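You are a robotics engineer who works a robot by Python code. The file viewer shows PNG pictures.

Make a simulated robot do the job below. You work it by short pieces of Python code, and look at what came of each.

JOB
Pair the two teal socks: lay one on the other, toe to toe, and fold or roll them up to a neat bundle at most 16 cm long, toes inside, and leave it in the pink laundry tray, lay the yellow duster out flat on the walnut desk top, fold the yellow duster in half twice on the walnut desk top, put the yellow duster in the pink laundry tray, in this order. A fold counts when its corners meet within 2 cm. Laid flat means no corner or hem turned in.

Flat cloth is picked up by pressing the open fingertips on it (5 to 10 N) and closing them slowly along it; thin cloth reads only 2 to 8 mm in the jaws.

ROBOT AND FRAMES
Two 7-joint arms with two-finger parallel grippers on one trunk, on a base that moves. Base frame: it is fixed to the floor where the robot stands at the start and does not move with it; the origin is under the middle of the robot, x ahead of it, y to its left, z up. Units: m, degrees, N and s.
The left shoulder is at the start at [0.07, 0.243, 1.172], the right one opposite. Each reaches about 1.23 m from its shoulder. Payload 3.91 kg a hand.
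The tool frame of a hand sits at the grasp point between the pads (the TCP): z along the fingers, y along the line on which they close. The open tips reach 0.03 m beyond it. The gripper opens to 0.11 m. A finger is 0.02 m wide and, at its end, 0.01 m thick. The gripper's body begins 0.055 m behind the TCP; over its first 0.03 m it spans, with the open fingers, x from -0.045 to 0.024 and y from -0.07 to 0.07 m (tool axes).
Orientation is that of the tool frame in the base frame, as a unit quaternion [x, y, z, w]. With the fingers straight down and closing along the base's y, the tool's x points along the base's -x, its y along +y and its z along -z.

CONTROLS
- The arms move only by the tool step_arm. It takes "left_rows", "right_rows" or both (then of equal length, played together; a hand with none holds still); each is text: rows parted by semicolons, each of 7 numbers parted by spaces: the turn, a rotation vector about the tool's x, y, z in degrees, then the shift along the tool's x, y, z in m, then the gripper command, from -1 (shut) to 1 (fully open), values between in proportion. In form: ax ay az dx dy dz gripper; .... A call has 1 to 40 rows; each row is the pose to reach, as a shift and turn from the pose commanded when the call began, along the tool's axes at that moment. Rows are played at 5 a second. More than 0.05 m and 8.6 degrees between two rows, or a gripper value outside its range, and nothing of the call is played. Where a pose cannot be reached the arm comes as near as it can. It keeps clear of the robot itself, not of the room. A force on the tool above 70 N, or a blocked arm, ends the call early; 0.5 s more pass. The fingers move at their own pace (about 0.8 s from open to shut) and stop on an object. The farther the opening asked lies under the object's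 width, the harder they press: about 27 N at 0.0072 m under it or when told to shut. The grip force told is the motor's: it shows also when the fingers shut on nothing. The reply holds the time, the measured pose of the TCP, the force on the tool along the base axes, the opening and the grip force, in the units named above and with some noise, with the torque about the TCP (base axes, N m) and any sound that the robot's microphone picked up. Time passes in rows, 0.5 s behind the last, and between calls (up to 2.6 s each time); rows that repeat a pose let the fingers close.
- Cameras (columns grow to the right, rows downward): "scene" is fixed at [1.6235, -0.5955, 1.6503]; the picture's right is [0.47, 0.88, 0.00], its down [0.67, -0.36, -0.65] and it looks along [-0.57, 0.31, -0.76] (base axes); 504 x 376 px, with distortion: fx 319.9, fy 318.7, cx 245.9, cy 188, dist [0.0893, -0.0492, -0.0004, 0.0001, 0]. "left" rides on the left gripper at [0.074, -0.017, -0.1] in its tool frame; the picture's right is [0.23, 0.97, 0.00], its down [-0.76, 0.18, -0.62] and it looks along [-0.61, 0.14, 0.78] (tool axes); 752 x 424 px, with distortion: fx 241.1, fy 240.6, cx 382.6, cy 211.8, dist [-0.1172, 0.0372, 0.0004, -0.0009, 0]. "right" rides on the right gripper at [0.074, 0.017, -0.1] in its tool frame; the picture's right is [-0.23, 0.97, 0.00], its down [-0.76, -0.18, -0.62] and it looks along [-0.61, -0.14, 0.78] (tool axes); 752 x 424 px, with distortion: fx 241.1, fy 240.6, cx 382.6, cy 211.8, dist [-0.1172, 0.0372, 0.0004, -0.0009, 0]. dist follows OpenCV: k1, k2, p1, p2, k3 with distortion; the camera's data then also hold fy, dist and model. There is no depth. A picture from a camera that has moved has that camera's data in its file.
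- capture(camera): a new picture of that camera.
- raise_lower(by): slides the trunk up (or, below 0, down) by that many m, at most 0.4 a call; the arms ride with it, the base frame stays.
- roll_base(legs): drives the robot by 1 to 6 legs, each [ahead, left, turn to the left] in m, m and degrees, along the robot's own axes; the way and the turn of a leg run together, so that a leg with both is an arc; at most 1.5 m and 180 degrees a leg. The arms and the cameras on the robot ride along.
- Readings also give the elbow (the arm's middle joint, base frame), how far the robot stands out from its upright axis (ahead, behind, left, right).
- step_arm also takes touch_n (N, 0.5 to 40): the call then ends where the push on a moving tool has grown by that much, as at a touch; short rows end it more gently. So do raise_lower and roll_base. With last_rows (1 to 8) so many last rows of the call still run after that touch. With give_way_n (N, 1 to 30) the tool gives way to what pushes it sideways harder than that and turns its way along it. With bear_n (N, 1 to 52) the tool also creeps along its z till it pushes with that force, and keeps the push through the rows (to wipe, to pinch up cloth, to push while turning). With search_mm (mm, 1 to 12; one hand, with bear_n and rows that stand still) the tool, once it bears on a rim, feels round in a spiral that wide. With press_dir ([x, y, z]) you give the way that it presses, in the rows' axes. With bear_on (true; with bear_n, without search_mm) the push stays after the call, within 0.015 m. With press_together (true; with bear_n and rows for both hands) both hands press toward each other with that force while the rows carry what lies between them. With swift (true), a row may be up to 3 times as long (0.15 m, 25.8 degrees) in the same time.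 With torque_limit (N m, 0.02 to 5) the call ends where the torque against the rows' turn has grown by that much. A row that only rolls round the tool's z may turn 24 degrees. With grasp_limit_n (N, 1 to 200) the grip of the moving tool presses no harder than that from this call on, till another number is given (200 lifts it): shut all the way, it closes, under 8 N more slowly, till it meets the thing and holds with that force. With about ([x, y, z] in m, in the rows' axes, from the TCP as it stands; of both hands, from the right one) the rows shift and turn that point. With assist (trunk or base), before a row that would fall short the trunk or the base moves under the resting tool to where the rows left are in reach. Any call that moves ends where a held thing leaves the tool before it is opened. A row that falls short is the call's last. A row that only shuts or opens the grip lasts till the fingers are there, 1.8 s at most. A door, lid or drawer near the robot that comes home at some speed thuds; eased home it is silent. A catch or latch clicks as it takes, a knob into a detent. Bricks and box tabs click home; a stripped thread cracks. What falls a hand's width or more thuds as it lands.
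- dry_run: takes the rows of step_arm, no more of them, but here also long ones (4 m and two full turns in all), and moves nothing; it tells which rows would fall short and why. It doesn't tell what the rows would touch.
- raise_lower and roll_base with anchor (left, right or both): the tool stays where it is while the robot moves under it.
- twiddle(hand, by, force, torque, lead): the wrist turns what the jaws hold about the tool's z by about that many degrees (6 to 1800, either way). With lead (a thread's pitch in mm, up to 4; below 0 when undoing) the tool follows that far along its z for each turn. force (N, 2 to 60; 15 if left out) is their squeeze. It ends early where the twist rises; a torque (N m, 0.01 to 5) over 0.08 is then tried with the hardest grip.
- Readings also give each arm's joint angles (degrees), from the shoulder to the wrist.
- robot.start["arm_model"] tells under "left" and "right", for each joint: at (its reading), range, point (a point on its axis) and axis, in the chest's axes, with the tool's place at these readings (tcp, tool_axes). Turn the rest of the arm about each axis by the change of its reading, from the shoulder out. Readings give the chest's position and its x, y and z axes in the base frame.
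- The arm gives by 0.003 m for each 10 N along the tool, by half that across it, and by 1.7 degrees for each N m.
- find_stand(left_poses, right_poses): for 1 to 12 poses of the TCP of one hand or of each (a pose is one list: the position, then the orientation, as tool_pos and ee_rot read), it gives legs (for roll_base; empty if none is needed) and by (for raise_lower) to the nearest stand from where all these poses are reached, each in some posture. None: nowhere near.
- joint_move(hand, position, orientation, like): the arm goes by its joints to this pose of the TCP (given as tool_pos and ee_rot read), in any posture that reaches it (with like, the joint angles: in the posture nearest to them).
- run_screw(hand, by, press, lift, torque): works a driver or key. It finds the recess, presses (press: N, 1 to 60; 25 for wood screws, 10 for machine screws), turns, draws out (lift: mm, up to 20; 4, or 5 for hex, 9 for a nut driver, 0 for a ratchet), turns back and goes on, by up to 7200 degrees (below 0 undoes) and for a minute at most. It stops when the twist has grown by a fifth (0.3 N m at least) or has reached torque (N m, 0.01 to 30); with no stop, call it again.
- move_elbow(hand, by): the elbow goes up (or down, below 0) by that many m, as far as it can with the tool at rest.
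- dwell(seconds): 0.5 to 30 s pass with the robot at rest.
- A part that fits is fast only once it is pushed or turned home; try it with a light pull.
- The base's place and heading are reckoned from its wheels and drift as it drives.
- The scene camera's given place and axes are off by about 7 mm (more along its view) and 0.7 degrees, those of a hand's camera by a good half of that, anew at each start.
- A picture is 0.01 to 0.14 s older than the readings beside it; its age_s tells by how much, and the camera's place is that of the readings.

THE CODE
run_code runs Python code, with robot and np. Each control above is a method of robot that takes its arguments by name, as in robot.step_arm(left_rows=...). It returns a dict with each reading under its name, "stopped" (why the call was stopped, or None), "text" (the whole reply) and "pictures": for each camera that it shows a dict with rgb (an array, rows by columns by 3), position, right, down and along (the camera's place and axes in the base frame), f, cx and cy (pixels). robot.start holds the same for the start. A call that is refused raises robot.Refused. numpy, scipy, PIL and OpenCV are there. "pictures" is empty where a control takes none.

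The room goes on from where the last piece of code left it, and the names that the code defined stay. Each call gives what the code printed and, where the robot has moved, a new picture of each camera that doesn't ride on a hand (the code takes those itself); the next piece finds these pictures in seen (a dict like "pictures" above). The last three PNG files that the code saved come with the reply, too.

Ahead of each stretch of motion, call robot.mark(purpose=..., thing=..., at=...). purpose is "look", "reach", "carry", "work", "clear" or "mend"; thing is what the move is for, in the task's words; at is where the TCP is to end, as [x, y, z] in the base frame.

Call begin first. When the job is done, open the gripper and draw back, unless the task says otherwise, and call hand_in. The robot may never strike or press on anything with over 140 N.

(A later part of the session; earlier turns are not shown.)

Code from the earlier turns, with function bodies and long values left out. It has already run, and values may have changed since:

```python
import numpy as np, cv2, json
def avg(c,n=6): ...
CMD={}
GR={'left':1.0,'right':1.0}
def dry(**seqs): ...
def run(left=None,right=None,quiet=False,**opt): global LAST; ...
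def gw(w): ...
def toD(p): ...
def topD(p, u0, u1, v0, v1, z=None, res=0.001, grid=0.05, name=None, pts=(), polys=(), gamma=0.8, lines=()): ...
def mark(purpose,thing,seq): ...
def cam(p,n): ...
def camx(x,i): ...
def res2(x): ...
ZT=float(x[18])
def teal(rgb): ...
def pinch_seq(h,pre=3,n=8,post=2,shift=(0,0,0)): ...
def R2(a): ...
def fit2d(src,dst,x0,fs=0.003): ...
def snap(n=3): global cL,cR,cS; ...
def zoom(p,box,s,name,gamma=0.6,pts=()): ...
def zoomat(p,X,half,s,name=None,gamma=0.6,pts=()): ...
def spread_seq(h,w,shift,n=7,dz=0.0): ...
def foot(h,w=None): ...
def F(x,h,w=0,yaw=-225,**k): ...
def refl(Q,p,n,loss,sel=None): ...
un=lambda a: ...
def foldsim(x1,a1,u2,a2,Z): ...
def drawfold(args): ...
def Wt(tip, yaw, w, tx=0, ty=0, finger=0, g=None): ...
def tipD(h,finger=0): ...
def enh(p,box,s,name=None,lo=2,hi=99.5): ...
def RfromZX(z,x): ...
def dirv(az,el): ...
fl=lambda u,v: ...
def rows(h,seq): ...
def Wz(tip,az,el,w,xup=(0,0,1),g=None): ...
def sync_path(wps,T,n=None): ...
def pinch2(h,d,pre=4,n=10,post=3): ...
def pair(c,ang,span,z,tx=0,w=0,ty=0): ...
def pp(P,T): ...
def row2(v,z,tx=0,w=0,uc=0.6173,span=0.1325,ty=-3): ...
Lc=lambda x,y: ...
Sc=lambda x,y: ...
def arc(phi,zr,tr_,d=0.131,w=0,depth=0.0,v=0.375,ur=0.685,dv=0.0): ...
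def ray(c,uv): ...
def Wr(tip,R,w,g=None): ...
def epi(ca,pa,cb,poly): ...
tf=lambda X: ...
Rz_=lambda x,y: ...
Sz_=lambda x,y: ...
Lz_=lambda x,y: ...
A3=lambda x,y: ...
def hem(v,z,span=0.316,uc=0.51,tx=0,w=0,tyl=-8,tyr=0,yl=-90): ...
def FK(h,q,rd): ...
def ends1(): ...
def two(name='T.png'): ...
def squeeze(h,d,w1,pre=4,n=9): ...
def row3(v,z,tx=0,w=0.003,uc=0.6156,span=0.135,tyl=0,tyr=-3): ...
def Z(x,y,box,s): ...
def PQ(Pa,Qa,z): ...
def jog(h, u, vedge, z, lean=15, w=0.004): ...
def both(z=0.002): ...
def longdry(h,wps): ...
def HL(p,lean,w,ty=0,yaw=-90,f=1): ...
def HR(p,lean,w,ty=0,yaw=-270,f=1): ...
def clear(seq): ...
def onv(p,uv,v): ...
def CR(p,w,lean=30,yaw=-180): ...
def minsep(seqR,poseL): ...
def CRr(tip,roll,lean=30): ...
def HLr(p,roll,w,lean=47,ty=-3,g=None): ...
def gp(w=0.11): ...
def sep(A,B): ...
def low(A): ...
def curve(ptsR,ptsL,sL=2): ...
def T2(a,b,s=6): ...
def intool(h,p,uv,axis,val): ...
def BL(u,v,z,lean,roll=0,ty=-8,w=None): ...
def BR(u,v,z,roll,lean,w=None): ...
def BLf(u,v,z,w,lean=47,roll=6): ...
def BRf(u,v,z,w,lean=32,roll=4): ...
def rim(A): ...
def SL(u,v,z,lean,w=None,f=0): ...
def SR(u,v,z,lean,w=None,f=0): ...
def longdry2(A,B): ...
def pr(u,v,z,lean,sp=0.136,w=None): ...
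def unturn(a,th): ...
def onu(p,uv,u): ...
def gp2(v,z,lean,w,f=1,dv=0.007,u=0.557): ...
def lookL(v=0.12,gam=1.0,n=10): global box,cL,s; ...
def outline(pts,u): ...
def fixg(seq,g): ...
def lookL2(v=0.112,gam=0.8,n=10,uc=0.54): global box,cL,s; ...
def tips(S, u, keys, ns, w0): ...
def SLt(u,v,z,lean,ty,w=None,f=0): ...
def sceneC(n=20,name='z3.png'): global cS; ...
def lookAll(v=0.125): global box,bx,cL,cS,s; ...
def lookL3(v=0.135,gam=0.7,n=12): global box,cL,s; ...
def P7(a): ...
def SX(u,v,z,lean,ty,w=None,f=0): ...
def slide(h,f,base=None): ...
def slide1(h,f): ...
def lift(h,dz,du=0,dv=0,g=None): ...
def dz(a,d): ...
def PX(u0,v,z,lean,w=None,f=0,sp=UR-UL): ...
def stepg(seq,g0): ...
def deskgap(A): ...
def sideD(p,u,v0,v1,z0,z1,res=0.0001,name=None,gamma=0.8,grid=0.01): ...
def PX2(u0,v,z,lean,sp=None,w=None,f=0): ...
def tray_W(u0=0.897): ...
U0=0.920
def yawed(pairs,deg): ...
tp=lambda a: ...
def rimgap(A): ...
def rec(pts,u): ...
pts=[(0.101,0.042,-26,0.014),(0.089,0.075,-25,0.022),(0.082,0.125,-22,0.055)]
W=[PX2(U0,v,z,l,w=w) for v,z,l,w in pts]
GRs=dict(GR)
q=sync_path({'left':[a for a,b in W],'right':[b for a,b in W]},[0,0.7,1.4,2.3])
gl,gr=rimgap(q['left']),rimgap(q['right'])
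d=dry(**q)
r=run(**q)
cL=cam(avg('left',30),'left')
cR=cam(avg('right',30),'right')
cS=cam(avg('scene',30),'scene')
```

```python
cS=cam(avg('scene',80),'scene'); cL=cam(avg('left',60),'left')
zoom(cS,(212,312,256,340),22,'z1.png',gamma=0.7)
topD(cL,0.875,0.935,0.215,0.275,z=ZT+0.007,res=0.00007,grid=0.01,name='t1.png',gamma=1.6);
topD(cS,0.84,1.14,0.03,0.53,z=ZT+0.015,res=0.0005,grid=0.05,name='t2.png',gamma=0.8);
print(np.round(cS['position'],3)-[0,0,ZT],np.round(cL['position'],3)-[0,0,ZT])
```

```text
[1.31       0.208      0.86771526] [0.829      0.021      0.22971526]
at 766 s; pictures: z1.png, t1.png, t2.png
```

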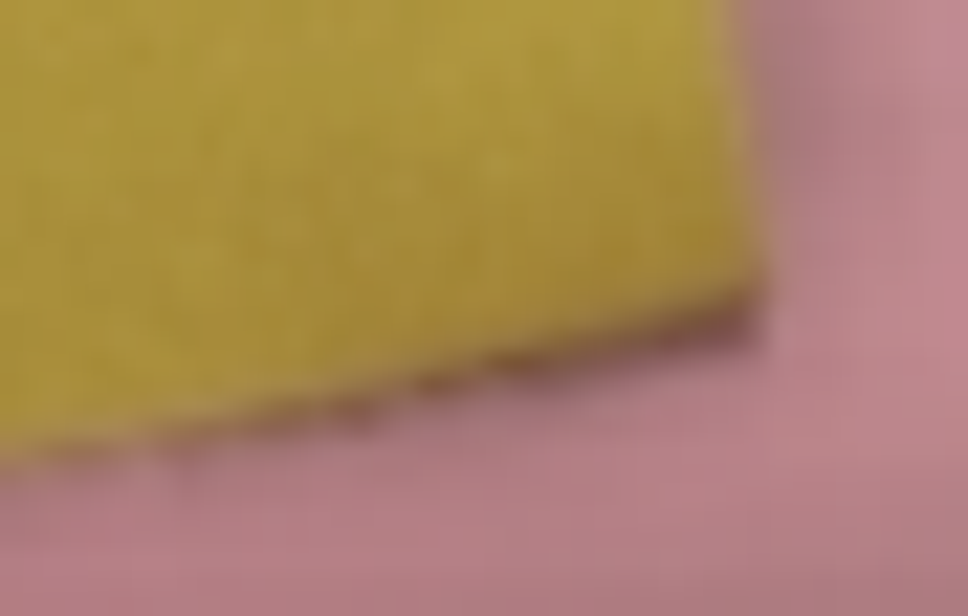

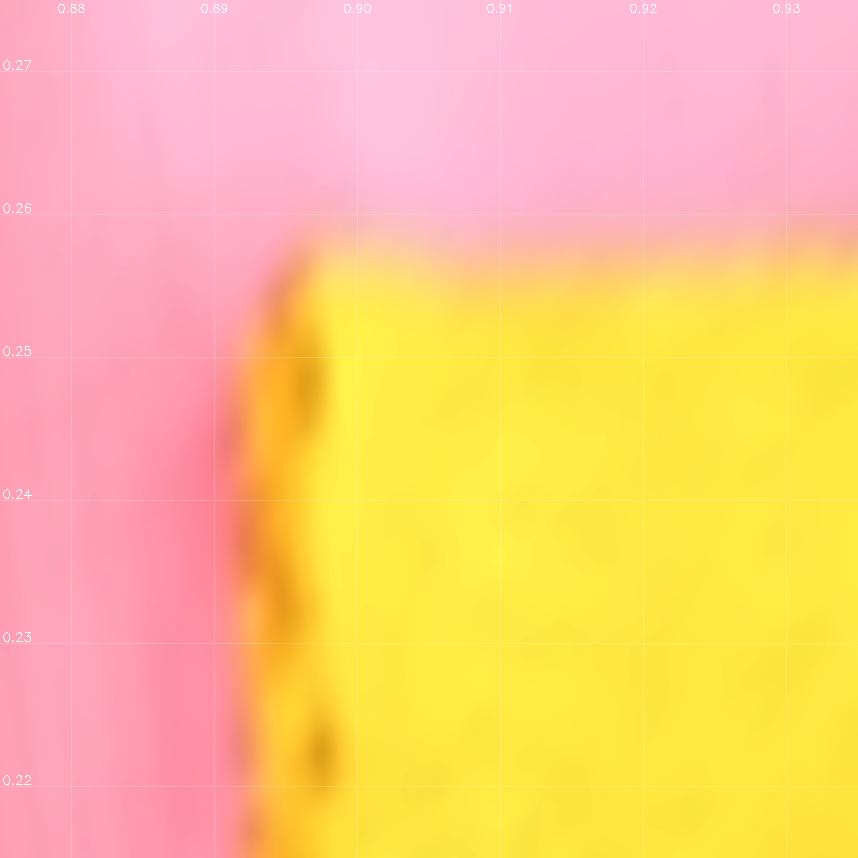

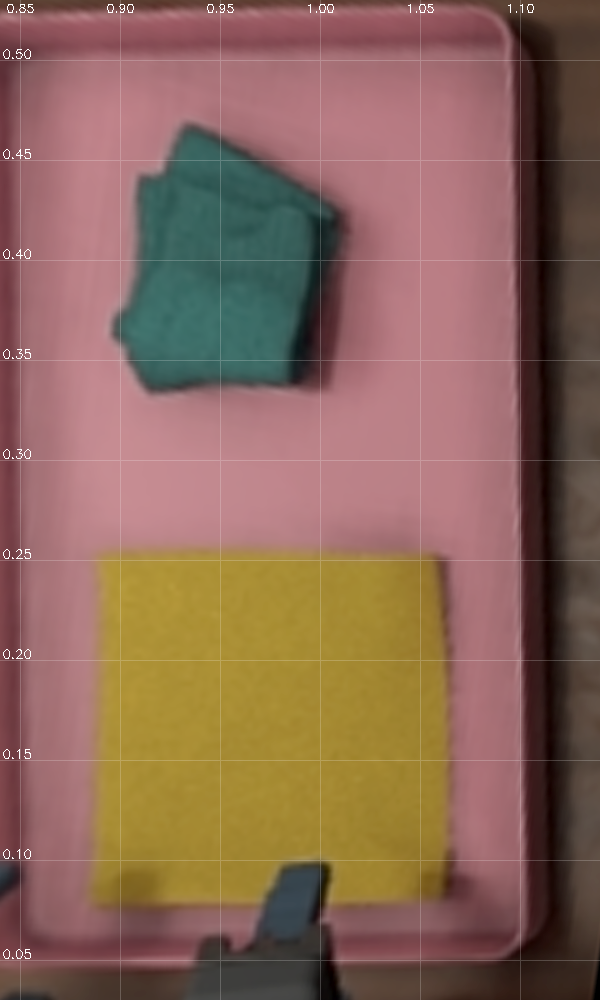

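```python
W=[PX2(U0-0.008,0.055,0.175,-24,sp=0.145,w=0.085),PX2(U0-0.018,0.015,0.23,-27,sp=0.165,w=0.11)]
q=sync_path({'left':[a for a,b in W],'right':[b for a,b in W]},[0,0.7,1.5])
for h in q: q[h]=stepg([(a[0],a[1],min(a[2],1.0)) for a in q[h]],GR[h])
print(sep(q['left'],q['right']).min(),rimgap(q['left']).min(),rimgap(q['right']).min())
d=dry(**q); assert 'every row' in d['text']
mark('clear','yellow duster',q['left'])
r=run(**q)
for h in ('left','right'): print(h,tipD(h)-[0,0,ZT],toD(np.array(r[h+'_elbow'])))
cS=cam(avg('scene',40),'scene'); zoom(cS,(150,220,365,372),5,'z3.png',gamma=0.8);
topD(cS,0.80,1.14,0.0,0.55,z=ZT+0.015,res=0.0006,grid=0.05,name='t2.png',gamma=0.8);
raw=topD(cS,0.86,1.09,0.30,0.50,z=ZT+0.02,res=0.0005,grid=0)
m=(raw[...,1].astype(int)-raw[...,0]>8).astype(np.uint8); c=max(cv2.findContours(m,cv2.RETR_EXTERNAL,cv2.CHAIN_APPROX_NONE)[0],key=cv2.contourArea)
h_=cv2.convexHull(c)[:,0,:]*0.0005; print('sock bundle box',np.array(cv2.minAreaRect(c)[1])*0.0005,'longest span',np.linalg.norm(h_[:,None]-h_[None],axis=2).max())
```

```text
0.032 0.08 0.079
DRY every row is in reach
t 768.0 stopped: None | base [0.497, -0.845, 52.6]
  left [1.1531, -0.6313, 1.0382] F [0.2, 0.3, 0.2] w 0.1099 g 0.0 q [41.0, -15.2, -68.3, 94.6, 7.3, -112.8, -1.2] elb [0.6959, -0.4757, 0.9967]
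  right [1.3225, -0.6927, 1.0373] F [-0.6, -0.1, 0.2] w 0.1096 g 0.0 q [-4.4, 51.7, 15.3, 114.0, -108.4, 86.7, -98.3] elb [1.0791, -1.1912, 1.0448]
   ["left joints allow a turn about the tool's z of: [210.0, 0.0]", "right joints allow a turn about the tool's z of: [280.0, -70.0]", 'stops so far: 1']
left [0.89977918 0.01566188 0.23036299] [ 4.12401107e-01 -7.71545092e-04  9.96700000e-01]
right [1.06925159 0.01327843 0.22981943] [ 1.00934036 -0.55072247  1.0448    ]
sock bundle box [0.09746841 0.12684431] longest span 0.13231968863324914
at 768 s; pictures: scene, z3.png, t2.png
```

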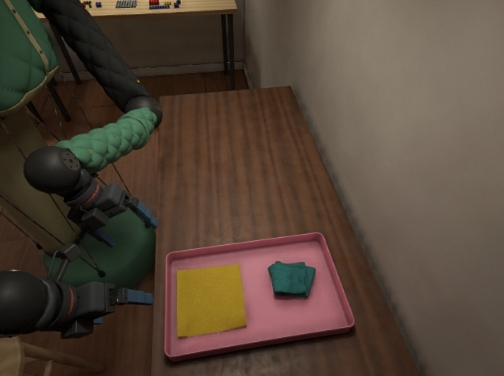

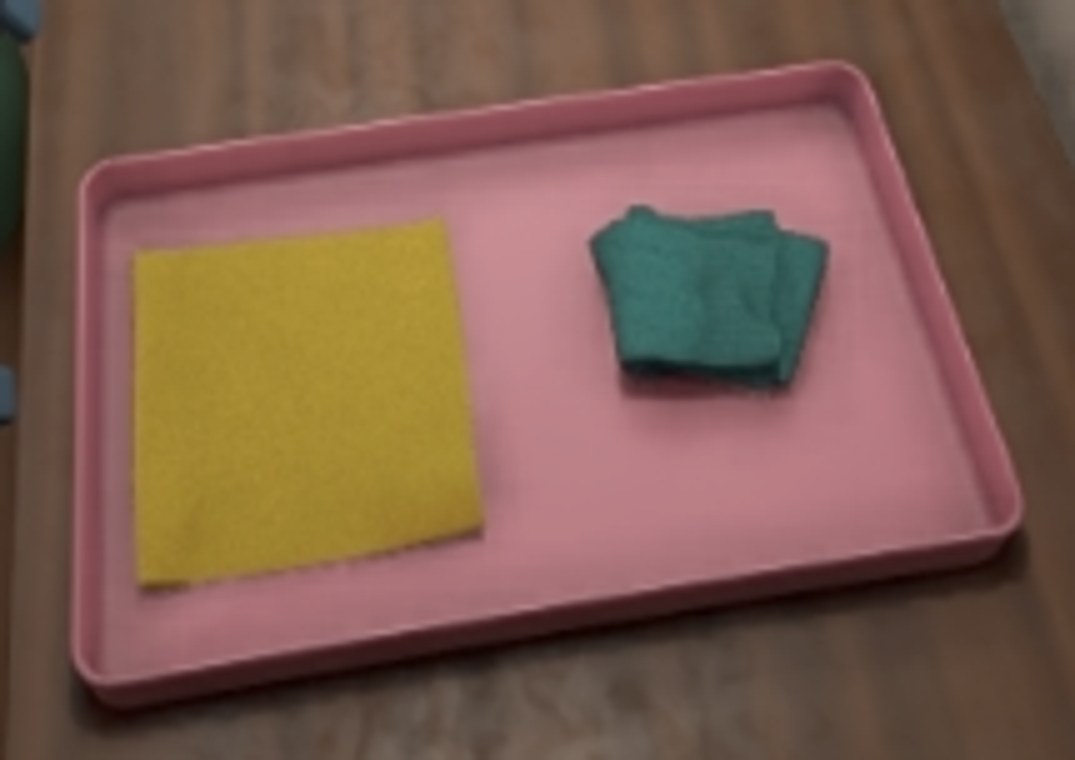

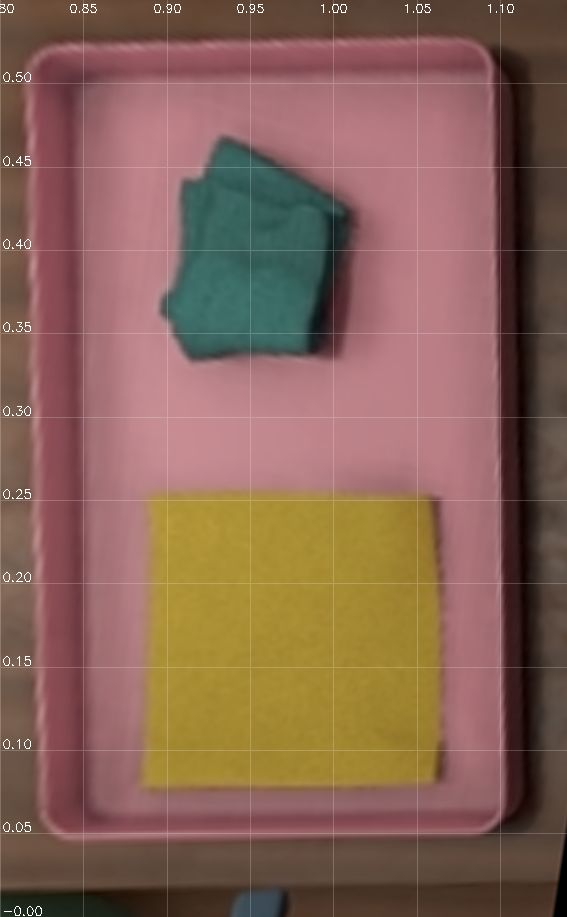

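Request:
hand_in()

```text
Handed in.
```

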